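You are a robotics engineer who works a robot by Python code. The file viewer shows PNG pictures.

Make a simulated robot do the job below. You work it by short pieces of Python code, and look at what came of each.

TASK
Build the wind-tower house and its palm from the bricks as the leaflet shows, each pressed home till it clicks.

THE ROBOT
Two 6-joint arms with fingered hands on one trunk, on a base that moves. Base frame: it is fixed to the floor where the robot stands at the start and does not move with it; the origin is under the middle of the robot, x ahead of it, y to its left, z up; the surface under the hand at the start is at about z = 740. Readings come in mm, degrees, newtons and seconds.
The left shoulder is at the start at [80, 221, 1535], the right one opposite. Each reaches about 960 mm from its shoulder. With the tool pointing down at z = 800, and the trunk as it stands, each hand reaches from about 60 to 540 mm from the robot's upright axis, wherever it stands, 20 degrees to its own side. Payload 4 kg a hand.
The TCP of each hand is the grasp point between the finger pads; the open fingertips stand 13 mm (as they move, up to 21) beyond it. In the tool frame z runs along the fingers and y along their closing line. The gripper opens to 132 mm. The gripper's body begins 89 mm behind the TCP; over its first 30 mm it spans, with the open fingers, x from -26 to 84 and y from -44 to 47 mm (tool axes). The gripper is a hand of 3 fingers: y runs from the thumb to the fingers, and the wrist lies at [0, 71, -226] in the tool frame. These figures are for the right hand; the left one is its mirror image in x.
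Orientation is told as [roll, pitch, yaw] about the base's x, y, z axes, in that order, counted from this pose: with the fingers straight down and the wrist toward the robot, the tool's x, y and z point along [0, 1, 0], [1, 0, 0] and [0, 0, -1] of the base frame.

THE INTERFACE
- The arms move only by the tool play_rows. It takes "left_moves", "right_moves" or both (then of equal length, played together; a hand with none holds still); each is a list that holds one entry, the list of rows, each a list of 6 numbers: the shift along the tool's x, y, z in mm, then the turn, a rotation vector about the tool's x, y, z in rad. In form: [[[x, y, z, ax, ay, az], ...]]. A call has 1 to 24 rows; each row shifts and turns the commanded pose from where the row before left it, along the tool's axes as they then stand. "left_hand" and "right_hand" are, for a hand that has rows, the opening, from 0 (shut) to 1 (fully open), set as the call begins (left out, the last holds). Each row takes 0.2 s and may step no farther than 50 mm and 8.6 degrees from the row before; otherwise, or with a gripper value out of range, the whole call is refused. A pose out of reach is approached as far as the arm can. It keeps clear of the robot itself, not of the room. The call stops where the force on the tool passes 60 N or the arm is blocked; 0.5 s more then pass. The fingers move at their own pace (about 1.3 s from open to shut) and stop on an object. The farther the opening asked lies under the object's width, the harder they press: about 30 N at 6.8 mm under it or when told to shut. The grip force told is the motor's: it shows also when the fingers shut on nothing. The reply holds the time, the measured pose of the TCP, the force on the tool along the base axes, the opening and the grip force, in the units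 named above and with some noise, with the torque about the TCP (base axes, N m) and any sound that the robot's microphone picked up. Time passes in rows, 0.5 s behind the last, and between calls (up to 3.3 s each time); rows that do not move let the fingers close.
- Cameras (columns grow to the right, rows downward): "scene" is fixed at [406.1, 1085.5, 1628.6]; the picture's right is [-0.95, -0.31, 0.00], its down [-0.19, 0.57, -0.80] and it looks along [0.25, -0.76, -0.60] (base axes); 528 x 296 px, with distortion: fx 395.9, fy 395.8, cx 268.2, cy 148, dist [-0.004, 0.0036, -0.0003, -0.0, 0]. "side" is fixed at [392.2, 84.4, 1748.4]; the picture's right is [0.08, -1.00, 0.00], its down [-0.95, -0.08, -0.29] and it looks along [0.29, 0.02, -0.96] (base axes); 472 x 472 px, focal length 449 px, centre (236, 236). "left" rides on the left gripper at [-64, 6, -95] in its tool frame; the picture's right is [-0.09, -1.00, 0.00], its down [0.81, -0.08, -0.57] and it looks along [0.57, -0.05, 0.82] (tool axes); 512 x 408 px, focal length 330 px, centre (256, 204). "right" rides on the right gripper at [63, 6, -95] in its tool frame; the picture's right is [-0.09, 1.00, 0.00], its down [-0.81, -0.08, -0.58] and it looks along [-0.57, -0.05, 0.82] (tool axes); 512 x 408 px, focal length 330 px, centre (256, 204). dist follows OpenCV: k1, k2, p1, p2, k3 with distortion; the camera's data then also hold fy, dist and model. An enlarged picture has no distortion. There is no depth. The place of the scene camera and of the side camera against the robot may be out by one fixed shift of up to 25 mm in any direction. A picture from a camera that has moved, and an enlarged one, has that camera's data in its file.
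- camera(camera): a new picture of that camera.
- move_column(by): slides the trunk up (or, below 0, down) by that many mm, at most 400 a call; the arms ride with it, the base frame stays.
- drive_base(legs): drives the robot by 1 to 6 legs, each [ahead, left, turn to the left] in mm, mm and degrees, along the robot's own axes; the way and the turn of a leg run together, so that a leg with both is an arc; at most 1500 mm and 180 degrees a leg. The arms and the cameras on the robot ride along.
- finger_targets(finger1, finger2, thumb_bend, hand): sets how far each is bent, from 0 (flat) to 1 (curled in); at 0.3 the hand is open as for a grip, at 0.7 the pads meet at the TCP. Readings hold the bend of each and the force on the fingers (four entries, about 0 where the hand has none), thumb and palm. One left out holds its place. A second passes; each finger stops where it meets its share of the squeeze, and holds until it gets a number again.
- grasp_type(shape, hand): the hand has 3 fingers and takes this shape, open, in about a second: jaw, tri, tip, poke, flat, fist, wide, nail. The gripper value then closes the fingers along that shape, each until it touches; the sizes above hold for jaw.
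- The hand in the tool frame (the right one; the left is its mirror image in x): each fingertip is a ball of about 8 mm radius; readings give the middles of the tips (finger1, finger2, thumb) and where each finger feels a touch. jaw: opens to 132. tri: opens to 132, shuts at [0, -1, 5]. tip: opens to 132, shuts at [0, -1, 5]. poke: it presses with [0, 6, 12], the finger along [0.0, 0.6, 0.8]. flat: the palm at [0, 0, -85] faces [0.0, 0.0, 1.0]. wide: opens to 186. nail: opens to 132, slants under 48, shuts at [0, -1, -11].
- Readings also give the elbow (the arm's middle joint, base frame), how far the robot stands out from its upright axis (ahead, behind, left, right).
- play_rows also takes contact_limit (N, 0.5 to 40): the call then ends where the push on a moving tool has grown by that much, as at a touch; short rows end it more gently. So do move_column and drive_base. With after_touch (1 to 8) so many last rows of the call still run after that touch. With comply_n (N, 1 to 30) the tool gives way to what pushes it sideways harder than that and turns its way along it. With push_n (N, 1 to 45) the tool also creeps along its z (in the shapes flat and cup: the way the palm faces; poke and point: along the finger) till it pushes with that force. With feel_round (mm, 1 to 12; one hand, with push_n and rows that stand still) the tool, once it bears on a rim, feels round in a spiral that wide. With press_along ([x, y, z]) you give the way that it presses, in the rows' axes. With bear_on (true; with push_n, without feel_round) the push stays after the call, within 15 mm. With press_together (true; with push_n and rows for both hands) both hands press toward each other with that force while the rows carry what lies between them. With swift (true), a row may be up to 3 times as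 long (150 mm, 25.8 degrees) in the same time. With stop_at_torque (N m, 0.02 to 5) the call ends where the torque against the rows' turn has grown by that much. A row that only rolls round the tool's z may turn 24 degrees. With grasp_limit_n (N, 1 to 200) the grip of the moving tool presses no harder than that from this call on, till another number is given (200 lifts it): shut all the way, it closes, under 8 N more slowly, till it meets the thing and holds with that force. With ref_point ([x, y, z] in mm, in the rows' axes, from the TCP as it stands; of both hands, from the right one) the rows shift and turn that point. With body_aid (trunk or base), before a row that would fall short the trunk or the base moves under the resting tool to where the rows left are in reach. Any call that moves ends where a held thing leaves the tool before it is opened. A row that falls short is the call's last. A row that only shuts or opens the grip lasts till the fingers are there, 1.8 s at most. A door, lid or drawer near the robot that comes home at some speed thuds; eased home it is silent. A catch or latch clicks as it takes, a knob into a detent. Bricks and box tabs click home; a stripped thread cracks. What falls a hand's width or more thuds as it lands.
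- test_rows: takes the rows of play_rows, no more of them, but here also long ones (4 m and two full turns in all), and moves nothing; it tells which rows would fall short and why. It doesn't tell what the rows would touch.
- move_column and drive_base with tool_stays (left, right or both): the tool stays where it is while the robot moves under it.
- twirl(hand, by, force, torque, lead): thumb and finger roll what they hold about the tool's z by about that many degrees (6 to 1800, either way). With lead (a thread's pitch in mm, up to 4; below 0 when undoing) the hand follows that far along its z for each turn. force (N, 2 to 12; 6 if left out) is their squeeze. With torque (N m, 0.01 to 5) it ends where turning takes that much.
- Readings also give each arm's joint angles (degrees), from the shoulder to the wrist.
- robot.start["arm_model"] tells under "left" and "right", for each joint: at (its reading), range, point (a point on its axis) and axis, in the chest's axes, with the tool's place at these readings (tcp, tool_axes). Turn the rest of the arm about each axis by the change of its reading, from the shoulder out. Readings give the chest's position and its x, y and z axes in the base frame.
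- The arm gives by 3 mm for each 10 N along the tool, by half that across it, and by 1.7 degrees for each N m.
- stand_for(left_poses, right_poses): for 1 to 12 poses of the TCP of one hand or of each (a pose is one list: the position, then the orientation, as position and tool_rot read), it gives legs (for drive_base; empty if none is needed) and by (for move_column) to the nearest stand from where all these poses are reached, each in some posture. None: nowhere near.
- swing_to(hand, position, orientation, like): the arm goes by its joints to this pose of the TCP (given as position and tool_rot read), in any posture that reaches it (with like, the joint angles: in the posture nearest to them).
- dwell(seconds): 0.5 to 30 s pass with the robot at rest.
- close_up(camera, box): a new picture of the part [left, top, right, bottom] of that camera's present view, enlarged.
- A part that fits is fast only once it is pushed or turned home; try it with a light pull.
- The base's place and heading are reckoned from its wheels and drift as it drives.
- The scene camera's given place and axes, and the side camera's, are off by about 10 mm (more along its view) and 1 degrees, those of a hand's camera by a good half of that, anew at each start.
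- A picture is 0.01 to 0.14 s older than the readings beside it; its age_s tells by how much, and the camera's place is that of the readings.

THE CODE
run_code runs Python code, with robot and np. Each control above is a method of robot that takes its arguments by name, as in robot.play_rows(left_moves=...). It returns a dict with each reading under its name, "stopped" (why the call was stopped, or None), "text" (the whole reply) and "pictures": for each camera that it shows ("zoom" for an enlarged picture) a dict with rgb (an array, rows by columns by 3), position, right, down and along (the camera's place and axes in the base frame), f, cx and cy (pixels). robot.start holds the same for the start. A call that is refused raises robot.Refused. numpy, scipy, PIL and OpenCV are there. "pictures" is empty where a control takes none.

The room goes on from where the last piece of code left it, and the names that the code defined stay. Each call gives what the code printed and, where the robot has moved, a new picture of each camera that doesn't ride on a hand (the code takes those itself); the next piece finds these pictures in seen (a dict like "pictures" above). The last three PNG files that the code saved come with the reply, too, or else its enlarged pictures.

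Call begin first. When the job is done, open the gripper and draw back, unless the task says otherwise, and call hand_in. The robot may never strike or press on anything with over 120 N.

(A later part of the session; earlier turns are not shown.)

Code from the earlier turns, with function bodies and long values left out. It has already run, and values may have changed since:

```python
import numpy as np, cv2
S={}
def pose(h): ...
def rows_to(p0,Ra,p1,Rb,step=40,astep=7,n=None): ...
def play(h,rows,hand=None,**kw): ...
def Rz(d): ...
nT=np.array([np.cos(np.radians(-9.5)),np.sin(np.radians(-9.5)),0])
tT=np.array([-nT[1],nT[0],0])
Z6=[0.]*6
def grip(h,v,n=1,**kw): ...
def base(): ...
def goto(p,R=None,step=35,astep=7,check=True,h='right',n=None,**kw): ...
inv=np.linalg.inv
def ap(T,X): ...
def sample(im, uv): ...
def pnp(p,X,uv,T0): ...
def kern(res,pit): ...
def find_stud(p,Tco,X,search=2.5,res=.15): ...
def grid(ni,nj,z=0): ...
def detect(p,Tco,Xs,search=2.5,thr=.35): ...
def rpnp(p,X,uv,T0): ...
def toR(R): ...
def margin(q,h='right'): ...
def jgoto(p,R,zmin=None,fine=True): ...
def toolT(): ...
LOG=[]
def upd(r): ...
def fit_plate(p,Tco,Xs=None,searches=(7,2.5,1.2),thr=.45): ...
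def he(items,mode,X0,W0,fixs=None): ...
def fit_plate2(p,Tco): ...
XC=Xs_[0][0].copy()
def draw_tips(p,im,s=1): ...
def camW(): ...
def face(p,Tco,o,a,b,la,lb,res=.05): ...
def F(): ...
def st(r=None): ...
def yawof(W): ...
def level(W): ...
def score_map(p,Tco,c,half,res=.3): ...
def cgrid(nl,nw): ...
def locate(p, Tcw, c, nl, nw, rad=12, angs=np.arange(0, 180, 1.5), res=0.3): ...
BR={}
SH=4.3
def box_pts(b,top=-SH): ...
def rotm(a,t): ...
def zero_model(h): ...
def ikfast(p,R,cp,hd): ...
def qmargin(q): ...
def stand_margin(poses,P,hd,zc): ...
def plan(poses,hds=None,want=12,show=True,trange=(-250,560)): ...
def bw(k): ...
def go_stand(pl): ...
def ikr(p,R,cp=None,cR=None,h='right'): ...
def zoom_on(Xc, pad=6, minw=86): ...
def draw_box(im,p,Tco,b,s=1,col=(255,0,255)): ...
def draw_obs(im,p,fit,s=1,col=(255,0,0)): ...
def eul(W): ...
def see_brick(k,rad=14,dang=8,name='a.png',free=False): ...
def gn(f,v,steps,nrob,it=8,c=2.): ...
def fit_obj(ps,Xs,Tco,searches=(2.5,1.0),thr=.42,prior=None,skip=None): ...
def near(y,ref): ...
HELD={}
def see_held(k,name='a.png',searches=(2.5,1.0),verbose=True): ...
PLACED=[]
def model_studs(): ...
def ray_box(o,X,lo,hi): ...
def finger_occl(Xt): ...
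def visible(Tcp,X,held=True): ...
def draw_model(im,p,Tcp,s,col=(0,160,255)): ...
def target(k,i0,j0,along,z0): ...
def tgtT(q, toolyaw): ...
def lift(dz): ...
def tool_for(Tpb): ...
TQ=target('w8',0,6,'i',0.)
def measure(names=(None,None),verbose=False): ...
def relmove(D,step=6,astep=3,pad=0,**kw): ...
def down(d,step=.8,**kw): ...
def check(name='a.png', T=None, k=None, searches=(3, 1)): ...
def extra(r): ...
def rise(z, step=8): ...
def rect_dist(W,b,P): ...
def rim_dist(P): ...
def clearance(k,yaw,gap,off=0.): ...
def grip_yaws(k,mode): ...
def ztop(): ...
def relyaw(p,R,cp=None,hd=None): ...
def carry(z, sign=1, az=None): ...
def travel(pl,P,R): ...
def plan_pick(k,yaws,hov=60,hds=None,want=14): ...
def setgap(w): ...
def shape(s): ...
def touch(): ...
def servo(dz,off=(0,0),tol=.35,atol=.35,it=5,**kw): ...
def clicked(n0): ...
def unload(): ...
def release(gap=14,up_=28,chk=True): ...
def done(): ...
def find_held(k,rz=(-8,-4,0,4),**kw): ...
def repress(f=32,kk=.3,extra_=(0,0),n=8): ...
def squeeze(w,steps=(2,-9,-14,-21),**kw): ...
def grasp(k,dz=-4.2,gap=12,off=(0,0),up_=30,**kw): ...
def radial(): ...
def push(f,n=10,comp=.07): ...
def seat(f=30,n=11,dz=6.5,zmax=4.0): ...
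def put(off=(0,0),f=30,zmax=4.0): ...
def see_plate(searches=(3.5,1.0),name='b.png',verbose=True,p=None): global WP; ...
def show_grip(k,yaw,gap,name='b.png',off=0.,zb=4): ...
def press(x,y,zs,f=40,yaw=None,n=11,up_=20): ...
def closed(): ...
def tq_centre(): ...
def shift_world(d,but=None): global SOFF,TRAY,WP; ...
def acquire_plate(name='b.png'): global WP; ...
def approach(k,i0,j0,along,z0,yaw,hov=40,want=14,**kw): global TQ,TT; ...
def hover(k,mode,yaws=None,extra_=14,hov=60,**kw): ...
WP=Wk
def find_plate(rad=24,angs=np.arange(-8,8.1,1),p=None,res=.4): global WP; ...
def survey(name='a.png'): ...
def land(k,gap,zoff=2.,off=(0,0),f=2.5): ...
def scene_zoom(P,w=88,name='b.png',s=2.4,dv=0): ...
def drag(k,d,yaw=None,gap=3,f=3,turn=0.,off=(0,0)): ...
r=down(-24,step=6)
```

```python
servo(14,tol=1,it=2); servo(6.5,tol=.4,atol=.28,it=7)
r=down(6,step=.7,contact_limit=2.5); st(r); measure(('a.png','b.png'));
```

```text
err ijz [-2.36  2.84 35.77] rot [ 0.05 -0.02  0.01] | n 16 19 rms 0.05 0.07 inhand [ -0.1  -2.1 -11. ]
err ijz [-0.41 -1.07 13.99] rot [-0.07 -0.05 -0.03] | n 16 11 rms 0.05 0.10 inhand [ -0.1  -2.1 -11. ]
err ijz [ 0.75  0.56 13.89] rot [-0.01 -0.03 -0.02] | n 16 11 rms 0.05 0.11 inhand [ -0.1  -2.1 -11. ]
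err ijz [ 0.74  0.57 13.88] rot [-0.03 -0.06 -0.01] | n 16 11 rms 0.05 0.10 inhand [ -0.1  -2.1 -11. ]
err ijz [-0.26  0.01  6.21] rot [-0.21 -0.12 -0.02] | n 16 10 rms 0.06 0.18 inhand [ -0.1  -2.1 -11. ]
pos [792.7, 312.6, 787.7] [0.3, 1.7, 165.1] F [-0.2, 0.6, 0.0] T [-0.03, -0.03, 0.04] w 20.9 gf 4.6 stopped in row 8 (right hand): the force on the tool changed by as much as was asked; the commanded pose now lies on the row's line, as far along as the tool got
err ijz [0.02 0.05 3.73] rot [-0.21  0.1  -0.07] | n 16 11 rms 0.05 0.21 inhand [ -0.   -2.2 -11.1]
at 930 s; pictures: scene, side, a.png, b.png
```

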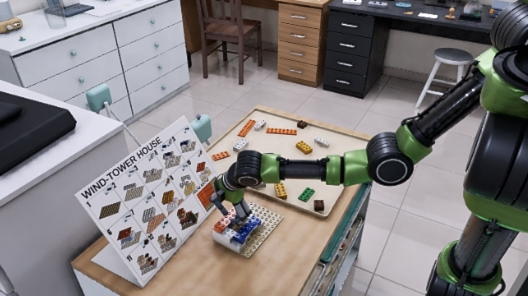

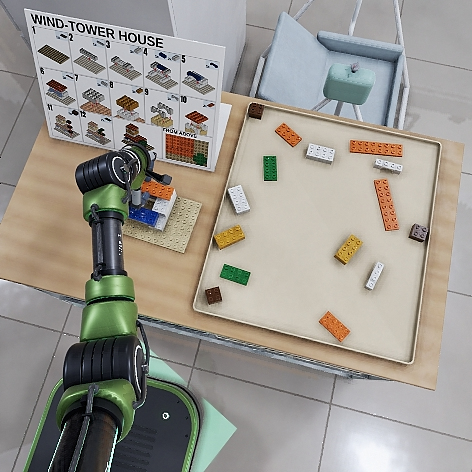

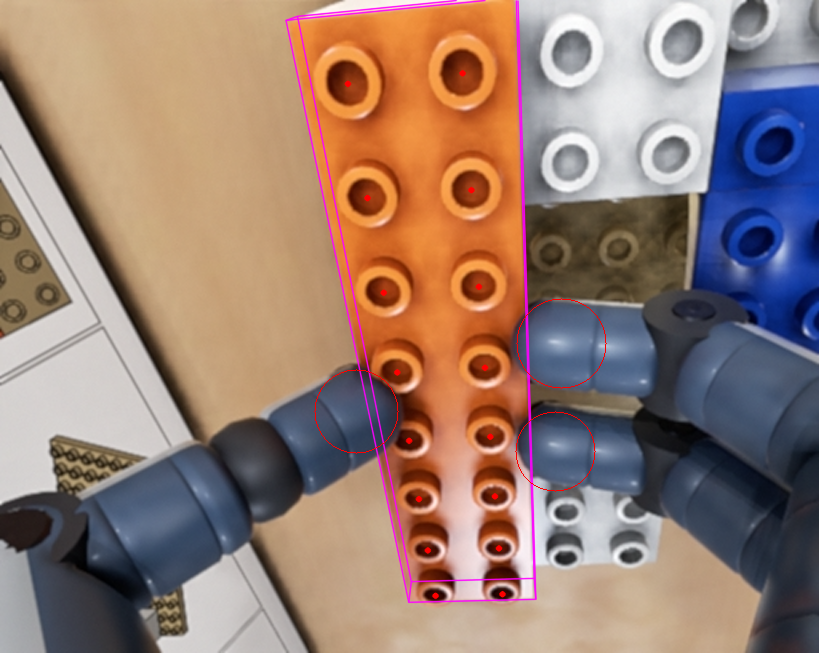

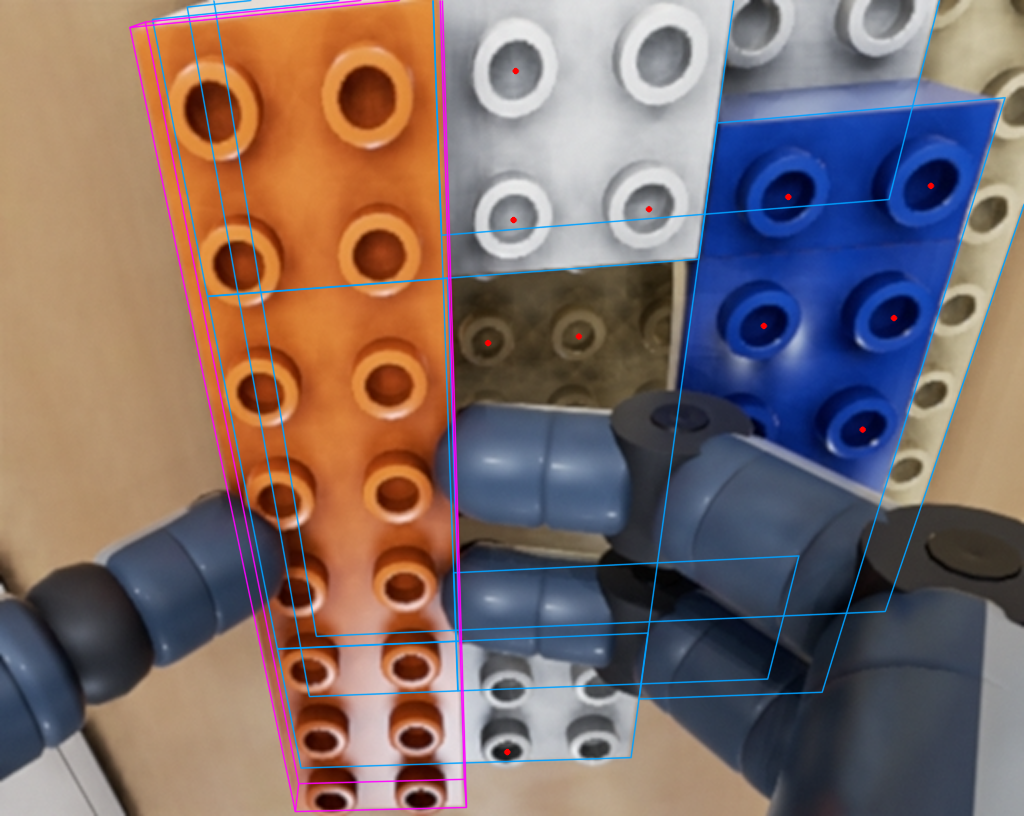

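```python
r=down(3,step=.6); st(r); measure()
r=down(-1.5,step=.8); st(r)
r=grip('right',42/131.5,2,grasp_limit_n=200); HELD['k']=None; st(r); r=down(-32,step=5); shape('jaw'); setgap(85); check();
```

```text
pos [792.8, 312.6, 787.4] [0.3, 1.9, 165.0] F [-1.5, 0.1, 5.4] T [0.0, 0.0, -0.02] w 21.0 gf 5.0 None
err ijz [0.02 0.07 3.64] rot [-0.32  0.08 -0.06] | n 16 11 rms 0.05 0.17 inhand [ -0.   -2.2 -11.2]
pos [792.9, 312.6, 787.3] [0.3, 2.0, 165.0] F [-0.6, -0.3, 4.3] T [0.0, -0.02, 0.02] w 20.9 gf 5.2 None
pos [792.9, 312.6, 787.4] [0.3, 1.7, 164.9] F [-0.4, 0.4, 1.1] T [0.0, 0.04, 0.03] w 41.1 gf 0.1 None
CHECK or8C ijz [-0.02 -0.    3.63] rot [-0.33 -0.02 -0.03] | n 16 21 rms 0.04 0.17 plate [702.5 403.  750.7] -104.95
at 938 s; pictures: scene, side, a.png
```

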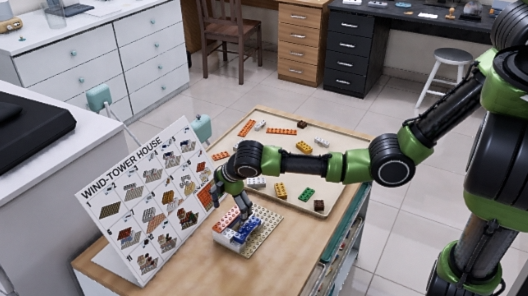

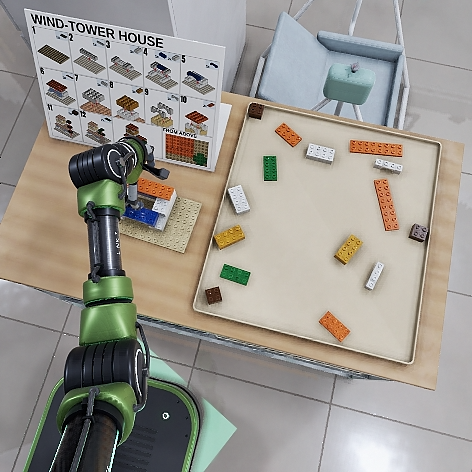

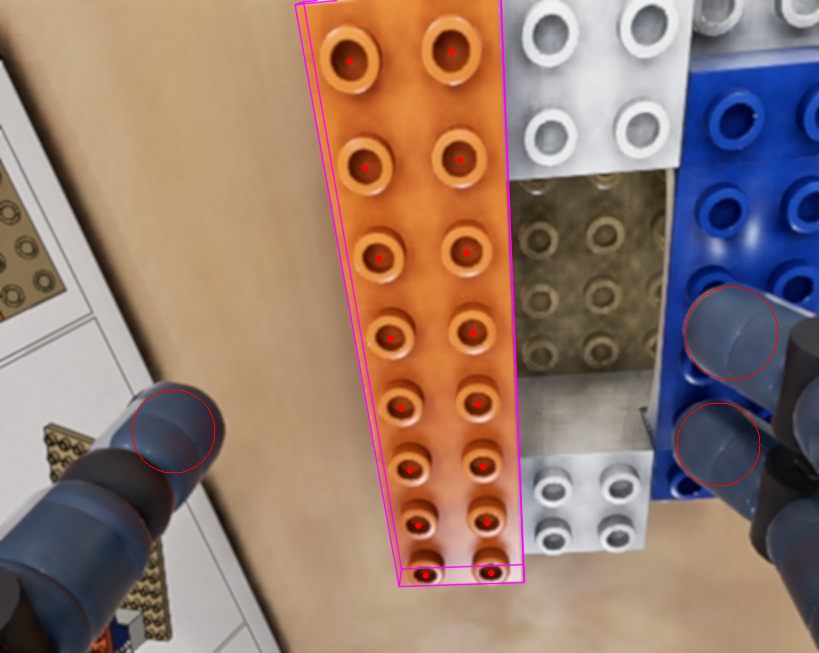

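```python
def look(dz=34,gap=85):
    x,y,z=tq_centre(); setgap(gap); P=ap(WP,[x,y,z+dz]); R=pose('right')[1]
    goto(P+R[:,0]*6,S['right_tool_rot'][2],step=15,check=False); return check()
def press_stand(pts,yaw,want=12):
    ps=[]
    for x,y,z in pts: ps+=[(ap(WP,[x,y,z-14]),yaw),(ap(WP,[x,y,z+38]),yaw)]
    pl=plan(ps,trange=(-250,700),want=want); b=base(); Pb=pl[1]*nT+pl[2]*tT; x,y,z=np.mean(pts,0)
    moved=np.hypot(*(Pb[:2]-b[:2]))>8
    if moved or abs(pl[4]-S['chest position'][2])>8 or abs((S['right_tool_rot'][2]-yaw+180)%360-180)>10:
        travel(pl,ap(WP,[x,y,z+45]),yaw)
        if moved: setgap(85); acquire_plate(name=None)
def press_home(f=42,first=None,it=5,reach=.55,bias=(0,0),E=None):
    x0,y0,z0=tq_centre(); hx,hy=8*TQ['ni'],8*TQ['nj']; pts=list(first or [])
    for i in range(it):
        if pts: x,y,zz=pts.pop(0)
        else:
            _,E,a=look(); g=np.radians([-a[1],a[0]])
            dx=np.clip(g[0]*hx/.35,-1,1)*(hx*reach if hx>17 else 4); dy=np.clip(g[1]*hy/.25,-1,1)*(hy*reach if hy>17 else 4)
            x,y,zz=x0+dx+bias[0],y0+dy+bias[1],E[2]+g@[dx,dy]
        closed()
        if press(x,y,z0+zz,f):
            look(); return True
    look(); return False
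x,y,z=tq_centre(); yw=yawof(WP)+270
press_stand([(x-40,y,z),(x+40,y,z)],yw)
ok=press_home(44,first=[(x-24,y-2,3.5),(x+30,y-2,3.)],bias=(0,-2)); print(ok)
```

```text
plan margin 13.6 n 120 t 430 hd -10.4 zc 1379 | now n 59 t 470 zc 1379
plate index [(-14.0, 0, 0, 22, 40), (-15.5, 1, 0, 19, 36), (-32.0, 1, -1, 7, 26)]
plate [702.9 402.4 750.2] [  -0.05   -0.12 -104.93] n 24 / 41 rms 0.145 sd [0.02 0.02 0.03 0.01 0.02 0.01]
plate shift [ 0.5 -0.6 -0.4]
press 40 110 z 810.1 -> 804.8 F [0.7, -4.6, 43.0] T [-0.08, 0.25, 0.01] None
press 94 110 z 806.7 -> 804.8 F [0.3, -4.1, 43.7] T [0.11, 0.22, 0.09] None
CHECK or8C ijz [ 0.05 -1.08  1.81] rot [ 6.43  0.04 -0.02] | n 16 22 rms 0.03 0.15 plate [701.  402.1 749.2] -104.93
press 59.4 114.0 z 809.2 -> 800.8 F [-1.2, -2.4, 42.5] T [-0.01, -0.01, -0.02] None
CHECK or8C ijz [0.04 0.3  0.62] rot [-2.04  0.06 -0.06] | n 16 22 rms 0.03 0.18 plate [696.6 401.2 749.1] -104.76
  >> heard: click, pop
press 57.1 106.0 z 809.0 -> 803.9 F [2.1, -3.9, 43.2] T [0.06, 0.16, 0.0] None
  >> heard: pop
CHECK or8C ijz [ 0.04 -0.15  0.21] rot [ 0.62 -0.04 -0.04] | n 16 20 rms 0.03 0.17 plate [694.7 400.1 750.6] -104.48
True
at 1002 s; pictures: scene, side, a.png
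```

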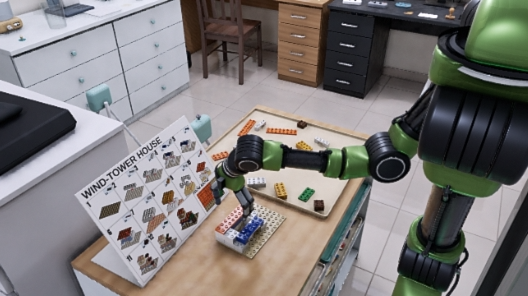

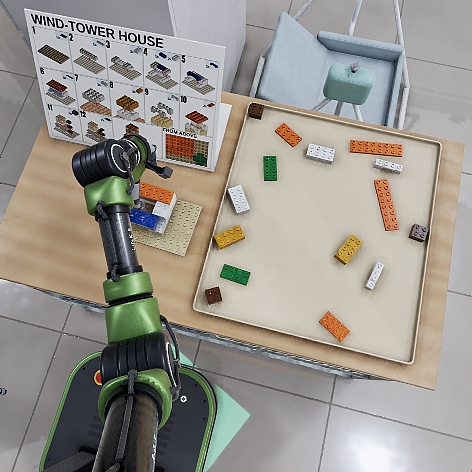

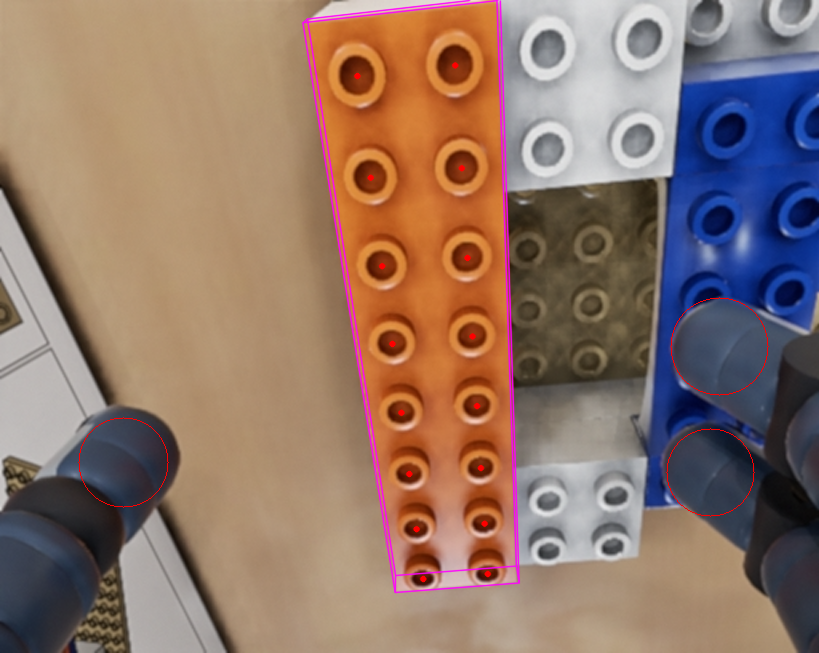

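```python
i0=[i for i,t in enumerate(LOG) if 'pop' in t]; print(i0,len(LOG))
for t in LOG[i0[-2]-1:]: print([l[6:] if l.startswith('right') else l for l in t.split('\n') if l.startswith(('time','right_pos','right_wrist','right_grip','right_fingert','heard','stopped','right_finger f'))])
done()
r=goto(ap(WP,[84,70,44.8+55]),yawof(WP)+270,step=20); setgap(131); see_plate(name=None); survey()
```

```text
[337, 486, 487] 491
['time_s: 995.1', 'position: [787.4, 318.4, 809.0]', 'wrist_force: [0.7, 1.1, 0.5]', 'grip_width: 0.2', 'gripper_force: 29.8', 'finger forces: [0.0, 0.0, 0.1, 0.0, 0.1, 0.1]', 'fingertips: [[11.7, 0.0, 3.1], [-11.7, 1.1, 3.4], [-0.5, 1.8, -0.4]]', "stopped in row 9 (right hand): the force on the tool changed by as much as was asked; the commanded pose now lies on the row's line, as far along as the tool got"]
['time_s: 997.5', 'position: [789.9, 318.1, 803.9]', 'wrist_force: [2.1, -3.9, 43.2]', 'grip_width: 0.2', 'gripper_force: 5.1', 'finger forces: [0.0, 0.0, 0.0, 0.0, 59.1, 0.1]', 'fingertips: [[12.6, -1.7, 2.6], [-11.9, 0.4, 1.2], [0.4, 3.8, -2.0]]', 'heard: click, pop']
['time_s: 999.1', 'position: [783.7, 318.0, 818.2]', 'wrist_force: [0.9, 0.2, -0.8]', 'grip_width: 0.2', 'gripper_force: 17.5', 'finger forces: [0.1, 0.0, 0.1, 0.0, 0.0, 0.0]', 'fingertips: [[11.5, 0.0, 3.3], [-12.1, 1.4, 3.3], [-0.3, 2.8, 0.4]]', 'heard: pop']
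['time_s: 1000.0', 'position: [783.8, 316.4, 826.0]', 'wrist_force: [-0.3, -0.3, -0.3]', 'grip_width: 0.2', 'gripper_force: 24.7', 'finger forces: [0.0, 0.0, 0.1, 0.0, 0.0, 0.0]', 'fingertips: [[11.5, 0.0, 3.3], [-12.1, 1.4, 3.3], [-0.3, 2.8, 0.4]]']
['time_s: 1001.2', 'position: [783.8, 316.4, 825.8]', 'wrist_force: [-1.1, 0.3, -0.7]', 'grip_width: 84.8', 'gripper_force: 0.1', 'finger forces: [0.0, 0.0, 0.0, 0.0, 0.0, 0.0]', 'fingertips: [[12.4, 49.6, 5.1], [-12.1, 51.1, 4.7], [-0.9, -52.1, 3.8]]']
['time_s: 1002.0', 'position: [789.1, 306.1, 828.3]', 'wrist_force: [-0.7, 0.0, 0.2]', 'grip_width: 84.8', 'gripper_force: 0.2', 'finger forces: [0.0, 0.0, 0.1, 0.0, 0.1, 0.0]', 'fingertips: [[12.4, 49.6, 5.1], [-12.1, 51.1, 4.7], [-0.9, -52.1, 3.8]]']
placed ['w8', 'w4', 'w6', 'w5', 'blue', 'w3', 'barch', 'or8C']
plate [694.5 400.9 748.6] [   0.08   -0.16 -104.52] n 56 / 58 rms 0.133 sd [0.01 0.01 0.02 0.01 0.01 0.01]
base n 18 rms 0.097 [0.01 0.01 0.04 0.03 0.03 0.01] | all n 56 rms 0.175
  w6      ijz [-0.02  0.03 -0.12] rot [-0.    0.   -0.02] n 2 sd z 0.33
  w5      ijz [-0.22  0.04 -0.02] rot [-0.12 -0.11 -0.01] n 4 sd z 0.19
  w3      ijz [-0.16  0.04 -0.03] rot [-0.01  0.07 -0.02] n 4 sd z 0.14
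  barch   ijz [-0.11  0.03 -0.05] rot [ 0.12  0.26 -0.01] n 12 sd z 0.10
  or8C    ijz [-0.09 -0.1   0.3 ] rot [ 0.58 -0.03 -0.02] n 16 sd z 0.06
at 1004 s; pictures: scene, side, a.png
```

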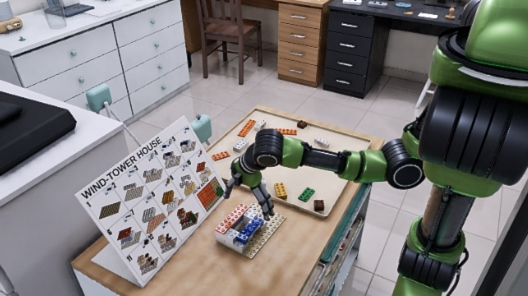

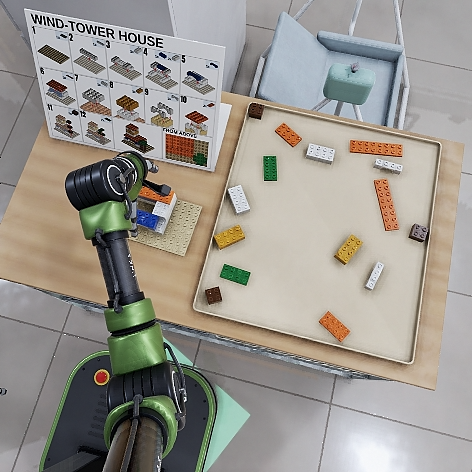

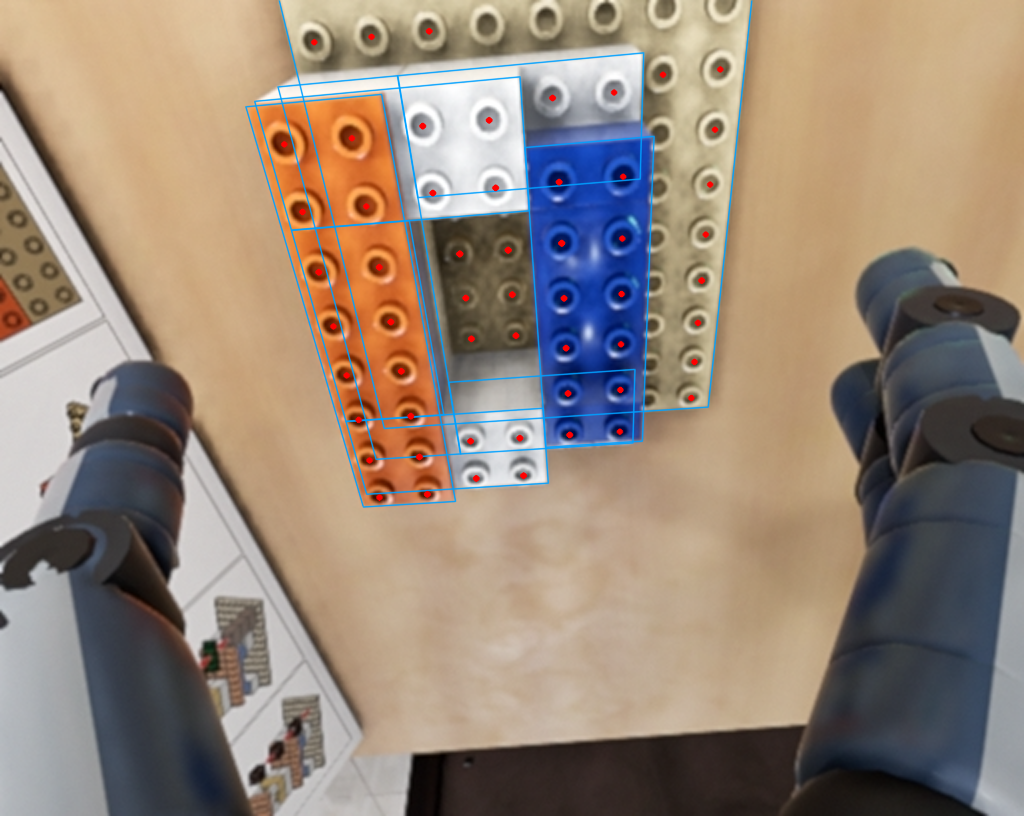

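```python
PLACED.pop()
def cop():
    Fm=np.array(S['right_wrist_force'],float); T=np.array(S['right_ft_torque'],float)*1000; rz=-14.
    r=np.array([(rz*Fm[0]-T[1])/Fm[2],(T[0]+rz*Fm[1])/Fm[2],0]); return r
def press3(x,y,zs,f=40,gap=16,n=11,yaw=None,comp=.07):
    shape('jaw'); setgap(gap); yaw=near(yawof(WP),S['right_tool_rot'][2]) if yaw is None else yaw
    P=ap(WP,[x,y,zs+15]); r=goto(P+[0,0,8],yaw,step=12,check=False)
    for i in range(3):
        ft=see_plate(name=None,verbose=False); e=ap(inv(XC@ft['T']),[0,0,0])[:2]-[x,y]
        if np.hypot(*e)<1: break
        r=goto(pose('right')[0]-WP[:3,:2]@e,yaw,check=False)
    n0=len(LOG); r=down(16,step=1.2,contact_limit=3); z0=pose('right')[0][2]
    r=push(f,n,comp); c=WP[:3,:3].T@cop()
    print('press',round(x,1),round(y,1),'z %.1f -> %.1f'%(z0,pose('right')[0][2]),'F',S['right_wrist_force'],'CoP ij',c[:2].round(1),S['right_fingertips'],r['stopped'])
    unload(); rise(P[2]+14)
    return [l for t in LOG[n0:] for l in t.split('\n') if l.startswith('heard')]
x,y,z=tq_centre(); yw=yawof(WP)+180
press_stand([(x-40,y,z),(x+40,y,z)],yw)
print(press3(x,y,z+.3,42)); look();
```

```text
plan margin 12.4 n 118 t 670 hd -10.9 zc 1430 | now n 118 t 427 zc 1380
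plate index [(9.0, 0, 0, 35, 48), (-8.5, -1, 0, 28, 46), (-12.5, 0, -1, 24, 42)]
Traceback (most recent call last):
  File "code103", line 18, in <module>
    press_stand([(x-40,y,z),(x+40,y,z)],yw)
    ~~~~~~~~~~~^^^^^^^^^^^^^^^^^^^^^^^^^^^^
  File "code101", line 11, in press_stand
    if moved: setgap(85); acquire_plate(name=None)
                          ~~~~~~~~~~~~~^^^^^^^^^^^
  File "code83", line 19, in acquire_plate
    ft=see_plate(name=name); d=ap(WP,[96,64,0])-ap(W0,[96,64,0]); print('plate shift',d.round(1)); shift_world(d,'plate'); return ft
  File "code76", line 9, in see_plate
    save(p['rgb'],'fail.png'); raise Exception('plate not found '+str(None if ft is None else (ft['n'],len(X),ft['rms'])))
                               ^^^^^^^^^^^^^^^^^^^^^^^^^^^^^^^^^^^^^^^^^^^^^^^^^^^^^^^^^^^^^^^^^^^^^^^^^^^^^^^^^^^^^^^^^^^
Exception: plate not found (28, 48, 0.6280216097802964)
at 1017 s; pictures: scene, side, fail.png
```

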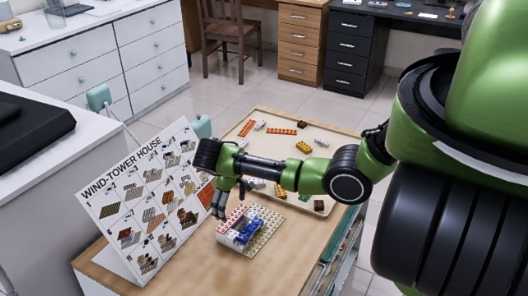

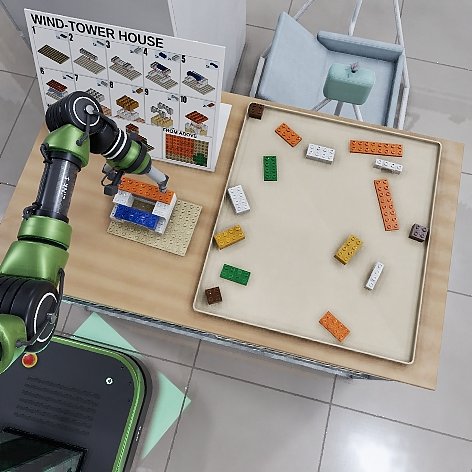

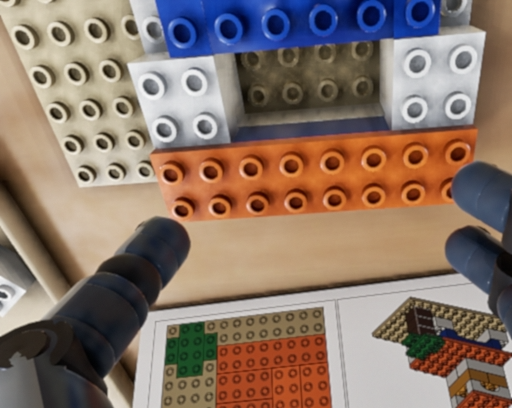

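```python
PEND=[TQ]
_ms=model_studs if '_ms' not in globals() else _ms
def model_studs():
    X=_ms()
    for q in PEND:
        X=X[~((X[:,0]>16*q['i0'])&(X[:,0]<16*(q['i0']+q['ni']))&(X[:,1]>16*q['j0'])&(X[:,1]<16*(q['j0']+q['nj']))&(np.abs(X[:,2]-q['z0'])<1))]
    return X
_vis=visible if '_vis' not in globals() else _vis
def visible(Tcp,X,held=True):
    v=_vis(Tcp,X,held); o=inv(Tcp)[:3,3]
    for q in PEND:
        for dx,dy in((4,0),(-4,0),(0,4),(0,-4)):
            v&=~ray_box(o,X+[dx,dy,.3],np.array([16*q['i0'],16*q['j0'],q['z0']-SH]),np.array([16*(q['i0']+q['ni']),16*(q['j0']+q['nj']),q['z0']+q['h']+2]))
    return v
def done():
    PEND.clear(); PLACED.append(TQ); BR[TQ['k']]['done']=True; print('placed',[q['k'] for q in PLACED])
def release(gap=14,up_=28,chk=True):
    unload(); setgap(HELD['w']+gap); HELD['k']=None; PEND[:]=[TQ]
    down(-up_,step=6)
    if chk:
        setgap(max(HELD['w']+gap,85)); return check()
acquire_plate(name=None); x,y,z=tq_centre()
print(press3(x,y,z+.3,42)); look();
```

```text
plate index [(23.0, 0, 0, 29, 32), (2.5, 0, -1, 17, 24), (-4.5, -1, 0, 20, 32)]
plate [695.2 400.2 750.2] [  -0.12    0.02 -104.67] n 29 / 32 rms 0.101 sd [0.01 0.02 0.05 0.02 0.01 0.01]
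plate shift [-0.1 -1.3 -6.8]
  >> heard: click
press 64 112 z 806.1 -> 802.9 F [-2.4, 0.4, 41.4] CoP ij [-2.1 -2. ] [[12.6, 12.7, 3.0], [-11.6, 12.5, 3.3], [0.3, -15.0, 2.6]] None
['heard: click']
CHECK or8C ijz [ 0.   -0.06  0.14] rot [0.43 0.06 0.05] | n 14 30 rms 0.04 0.09 plate [692.6 398.6 750.7] -104.64
at 1031 s; pictures: scene, side, a.png
```

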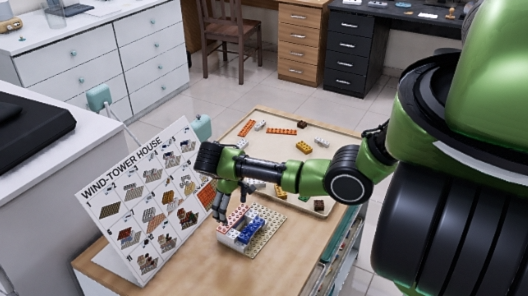

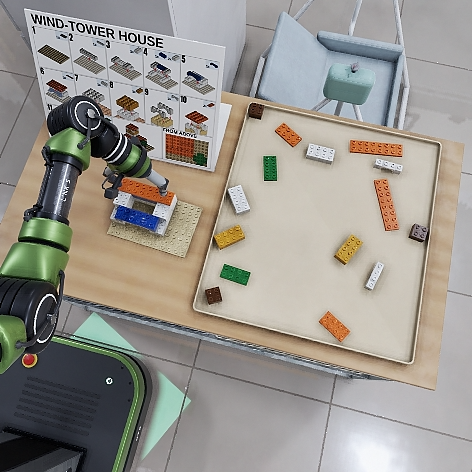

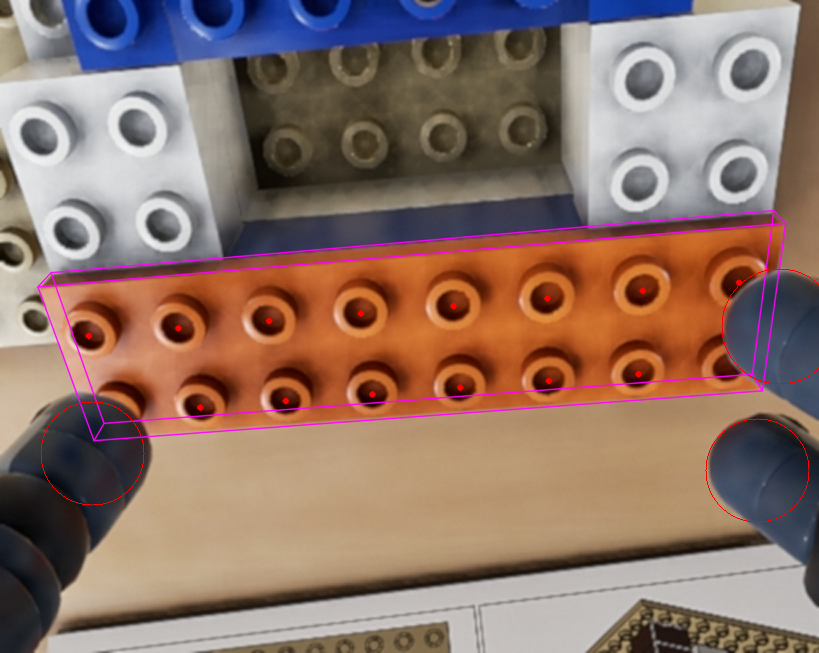

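```python
for xx in (64,26,102): print(press3(xx,115.5,z+.2,44,comp=.05))
look();
```

```text
press 64 115.5 z 807.5 -> 803.5 F [-4.2, -0.3, 42.7] CoP ij [-1.5 -2.1] [[11.8, 13.6, 1.9], [-12.5, 11.7, 2.5], [0.2, -15.6, 2.7]] None
[]
press 26 115.5 z 809.5 -> 809.6 F [-6.0, -1.1, 44.4] CoP ij [ 6.3 -1.6] [[11.8, 15.6, 5.7], [-11.7, 15.7, 4.8], [0.3, -17.1, 3.3]] None
[]
press 102 115.5 z 809.7 -> 809.4 F [-4.8, 0.4, 43.9] CoP ij [ 2.7 -3.6] [[11.5, 15.1, 4.6], [-11.8, 14.8, 4.8], [0.3, -17.1, 3.3]] None
[]
CHECK or8C ijz [ 0.   -0.01  0.11] rot [ 0.38 -0.02  0.01] | n 14 30 rms 0.02 0.07 plate [689.1 397.1 750.3] -103.92
at 1066 s; pictures: scene, side, a.png
```

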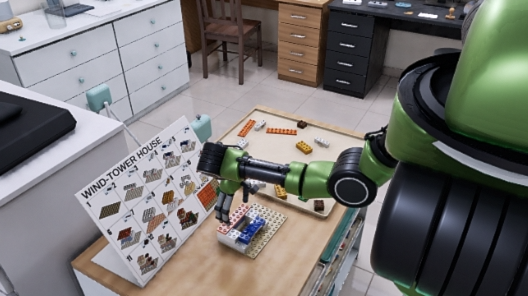

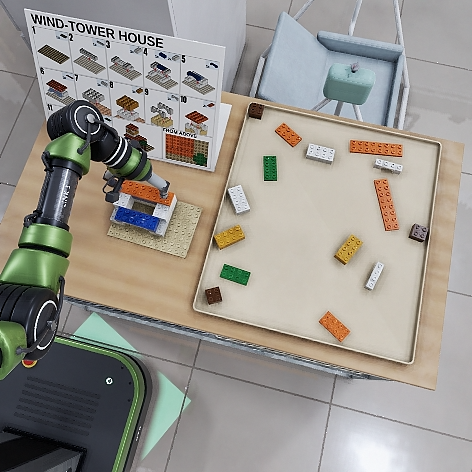

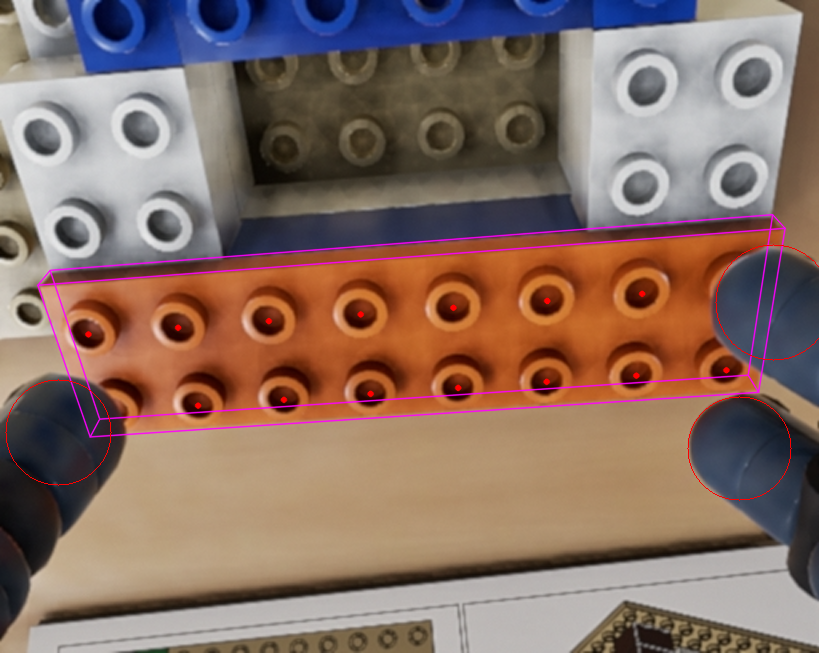

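```python
done()
def nailpick(k,gap=42,up_=26):
    shape('nail'); land(k,gap,zoff=-9)
    r=play('right',[Z6]*4,push_n=3)
    r=play('right',[Z6]*10,hand=0.,push_n=3,grasp_limit_n=5); st(r)
    find_held(k,rz=(-2,0,2),name=None)
    r=down(-up_,step=6); st(r); print(S['right_fingertips'],S['right_finger forces'],touch())
    find_held(k,rz=(-2,0,2))
y=hover('or8B','across',yaws=[102,-78])
```

```text
placed ['w8', 'w4', 'w6', 'w5', 'blue', 'w3', 'barch', 'or8C']
 yaw 102 margin 14.9 n 121 t 350 hd -11.0 zc 1230
 yaw -78 margin 6.7 n 121 t -90 hd -11.0 zc 1180
pos [803.4, -255.8, 815.9] [0.1, -0.1, 101.9] F [-0.4, -0.5, 0.0] T [0.01, -0.01, 0.01] w 83.6 gf 0.0 
or8B seen [ 796.5 -255.   755.2] [ 0.    0.06 10.46] n 14 rms 0.041 score 0.63
drift [-6.2  0.1  0.3] SOFF [ -8.7 -14.3   0. ]
at 1083 s; pictures: scene, side, a.png
```

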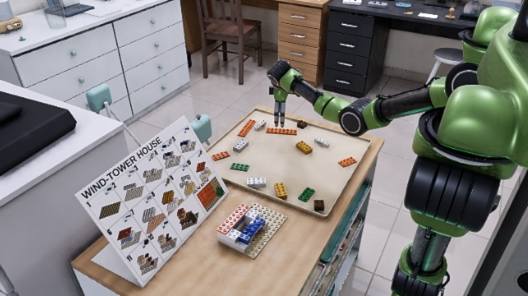

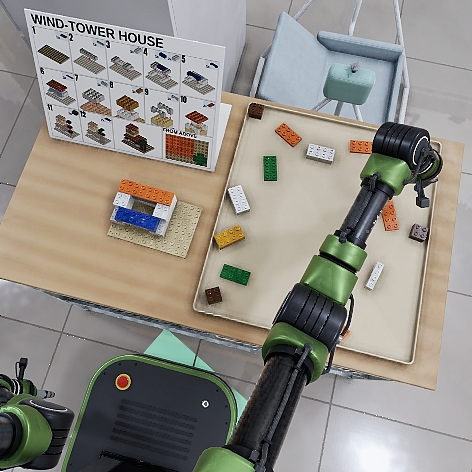

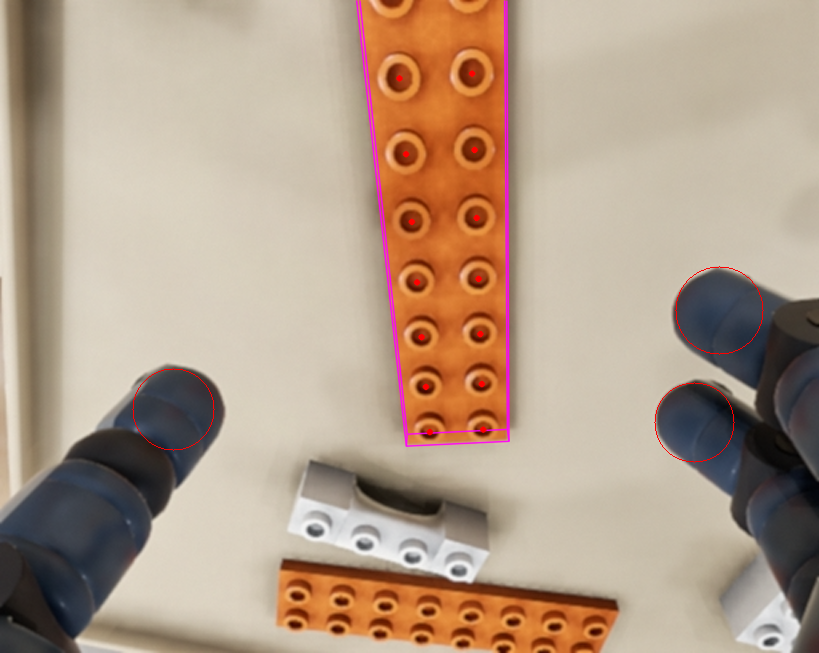

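```python
NMAX=116.
nailpick('or8B')
approach('or8B',0,4,'i',38.4,165,hov=35); print(S['right_joint angles'],S['right_finger forces'])
```

```text
or8B seen [ 796.5 -254.5  754.3] [ 0.08 -0.09 10.54] n 16 rms 0.031 score 0.69
or8B seen [ 796.5 -254.3  754.5] [ 0.09 -0.1  10.46] n 16 rms 0.032 score 0.69
or8B seen [ 796.3 -254.4  755.4] [ 0.03 -0.1  10.37] n 16 rms 0.040 score 0.67
pos [795.9, -256.0, 742.6] [0.4, 0.1, 100.2] F [-0.5, 0.3, 1.3] T [0.04, 0.02, 0.0] w 42.7 gf 0.0 None
or8B seen [ 796.  -255.2  754.4] [ 0.1  -0.   10.46] n 16 rms 0.049 score 0.66
landed [ -0.1   0.7 -11.9] [[11.7, 28.4, -10.8], [-11.8, 28.9, -10.8], [0.9, -30.5, -12.0]] [0.1, 0.0, 0.1, 0.0, 0.0, 0.1]
pos [795.8, -255.9, 742.9] [0.4, 0.1, 100.2] F [1.2, -0.4, 3.8] T [-0.02, -0.01, 0.0] w 21.2 gf 5.3 None
or8B held: in tool [  0.19  -2.06 -11.72] world [ 796.1 -257.9  754.6] [ 0.21  0.   10.17] n 16 rms 0.055 sd [0.01 0.01 0.03 0.08 0.03 0.01]
pos [797.3, -255.5, 767.9] [0.4, 0.0, 100.2] F [0.9, 0.4, -0.4] T [-0.04, -0.02, 0.0] w 21.2 gf 4.6 None
[[12.4, 17.8, -9.4], [-11.5, 17.9, -11.5], [-0.4, -20.1, -12.1]] [1.8, 1.9, 0.0, 0.0, 4.2, 0.0] [[12.3, 13.5, -2.9], [-12.2, 13.2, -3.1], [-1.4, -18.0, -3.5]]
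or8B held: in tool [  0.18  -2.46 -11.36] world [ 797.6 -257.9  779.3] [ 1.82 -0.05 10.2 ] n 16 rms 0.040 sd [0.01 0.01 0.03 0.08 0.03 0.01]
plan margin 16.1 n 121 t 358 hd -10.9 zc 1230 | now n 121 t 358 zc 1230
pos [742.7, 315.7, 818.3] [0.5, 2.0, 166.1] F [0.1, -0.4, -0.1] T [0.02, 0.03, 0.05] w 21.0 gf 5.2 None
or8B held: in tool [  0.04  -2.6  -11.4 ] world [744.9 315.2 829.8] [ 0.04  0.1  76.15] n 16 rms 0.052 sd [0.01 0.01 0.03 0.08 0.03 0.01]
plate index [(8.0, 0, 0, 12, 14), (7.5, 1, 0, 12, 14), (-0.5, -1, 0, 10, 15)]
plate [688.8 395.4 749.4] [   0.13   -0.19 -103.97] n 12 / 14 rms 0.047 sd [0.01 0.03 0.06 0.02 0.03 0.02]
plate shift [ 5.8 -1.8 -0.9]
[-38.5, 25.0, 0.0, 94.5, -26.5, -86.2, -145.1] [1.7, 1.7, 0.0, 0.0, 4.0, 0.1]
at 1105 s; pictures: scene, side, a.png, b.png
```

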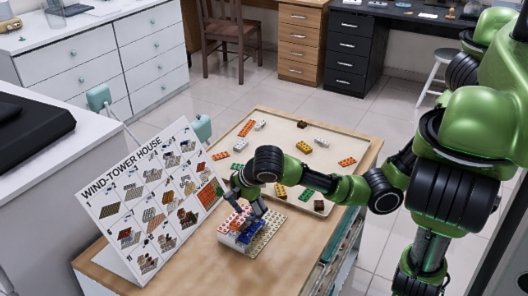

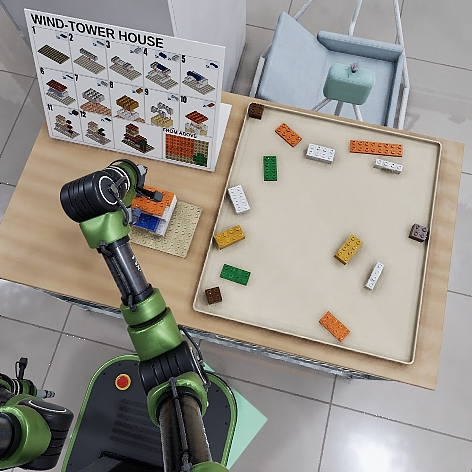

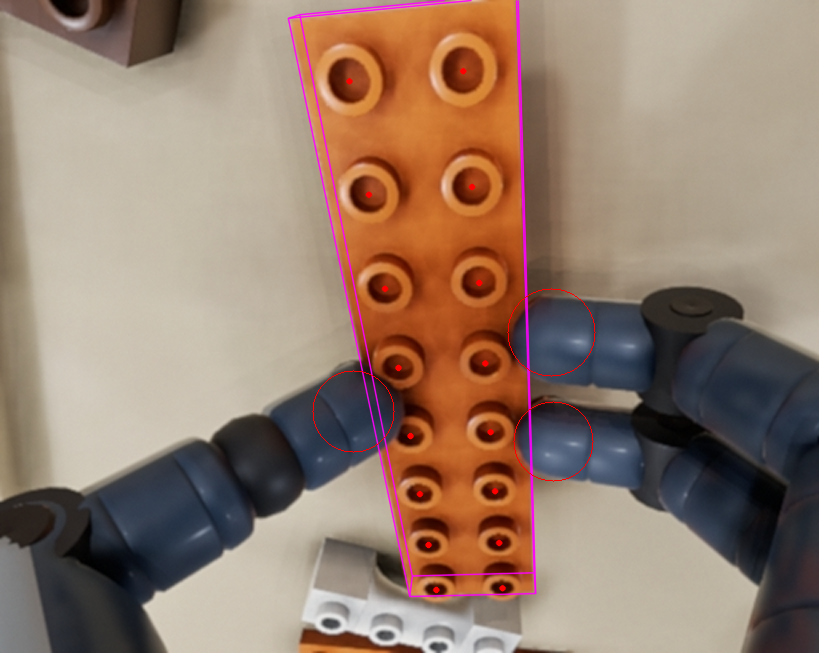

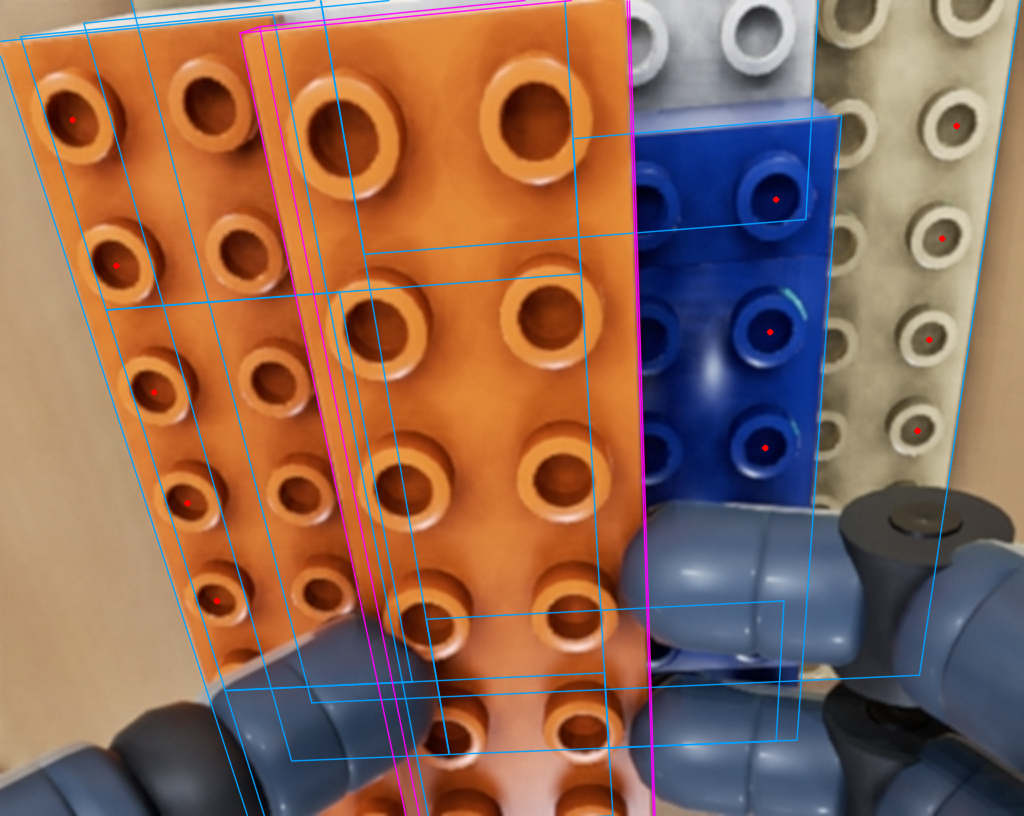

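```python
servo(18,off=(0,-.4),tol=1,it=2); servo(12.5,off=(0,-.4),tol=.4,atol=.25,it=7)
r=down(10,step=.7,contact_limit=2.); st(r); measure(('a.png','b.png')); print(S['right_finger forces'],touch())
```

```text
err ijz [ 0.51 -6.03 35.2 ] rot [-0.23  0.11  0.12] | n 16 12 rms 0.05 0.05 inhand [  0.1  -2.6 -11.4]
err ijz [-1.14 -0.57 19.29] rot [ 0.21 -0.27  0.1 ] | n 16 15 rms 0.06 0.09 inhand [  0.   -2.6 -11.4]
err ijz [-0.51 -0.08 18.21] rot [-0.08  0.12  0.1 ] | n 16 14 rms 0.05 0.10 inhand [  0.   -2.6 -11.4]
err ijz [-0.5  -0.08 18.21] rot [-0.09  0.12  0.11] | n 16 14 rms 0.05 0.10 inhand [  0.   -2.6 -11.4]
err ijz [-0.07  0.15 12.53] rot [-0.09  0.1  -0.32] | n 16 17 rms 0.05 0.11 inhand [  0.   -2.6 -11.4]
err ijz [-0.03 -0.69 11.69] rot [-0.19  0.07  0.02] | n 16 19 rms 0.05 0.10 inhand [  0.   -2.6 -11.4]
pos [748.4, 313.4, 789.0] [0.5, 2.0, 166.1] F [-0.5, -0.9, -0.9] T [-0.01, -0.03, -0.04] w 21.7 gf 4.9 stopped in row 12 (right hand): the force on the tool changed by as much as was asked; the commanded pose now lies on the row's line, as far along as the tool got
err ijz [ 0.54 -1.    5.81] rot [0.99 0.01 0.14] | n 16 20 rms 0.05 0.12 inhand [  0.   -2.  -11.5]
[2.3, 2.4, 0.0, 0.0, 5.3, 0.0] [[12.2, 14.6, -2.6], [-11.0, 14.2, -3.7], [0.0, -18.3, -3.0]]
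at 1111 s; pictures: scene, side, a.png, b.png
```

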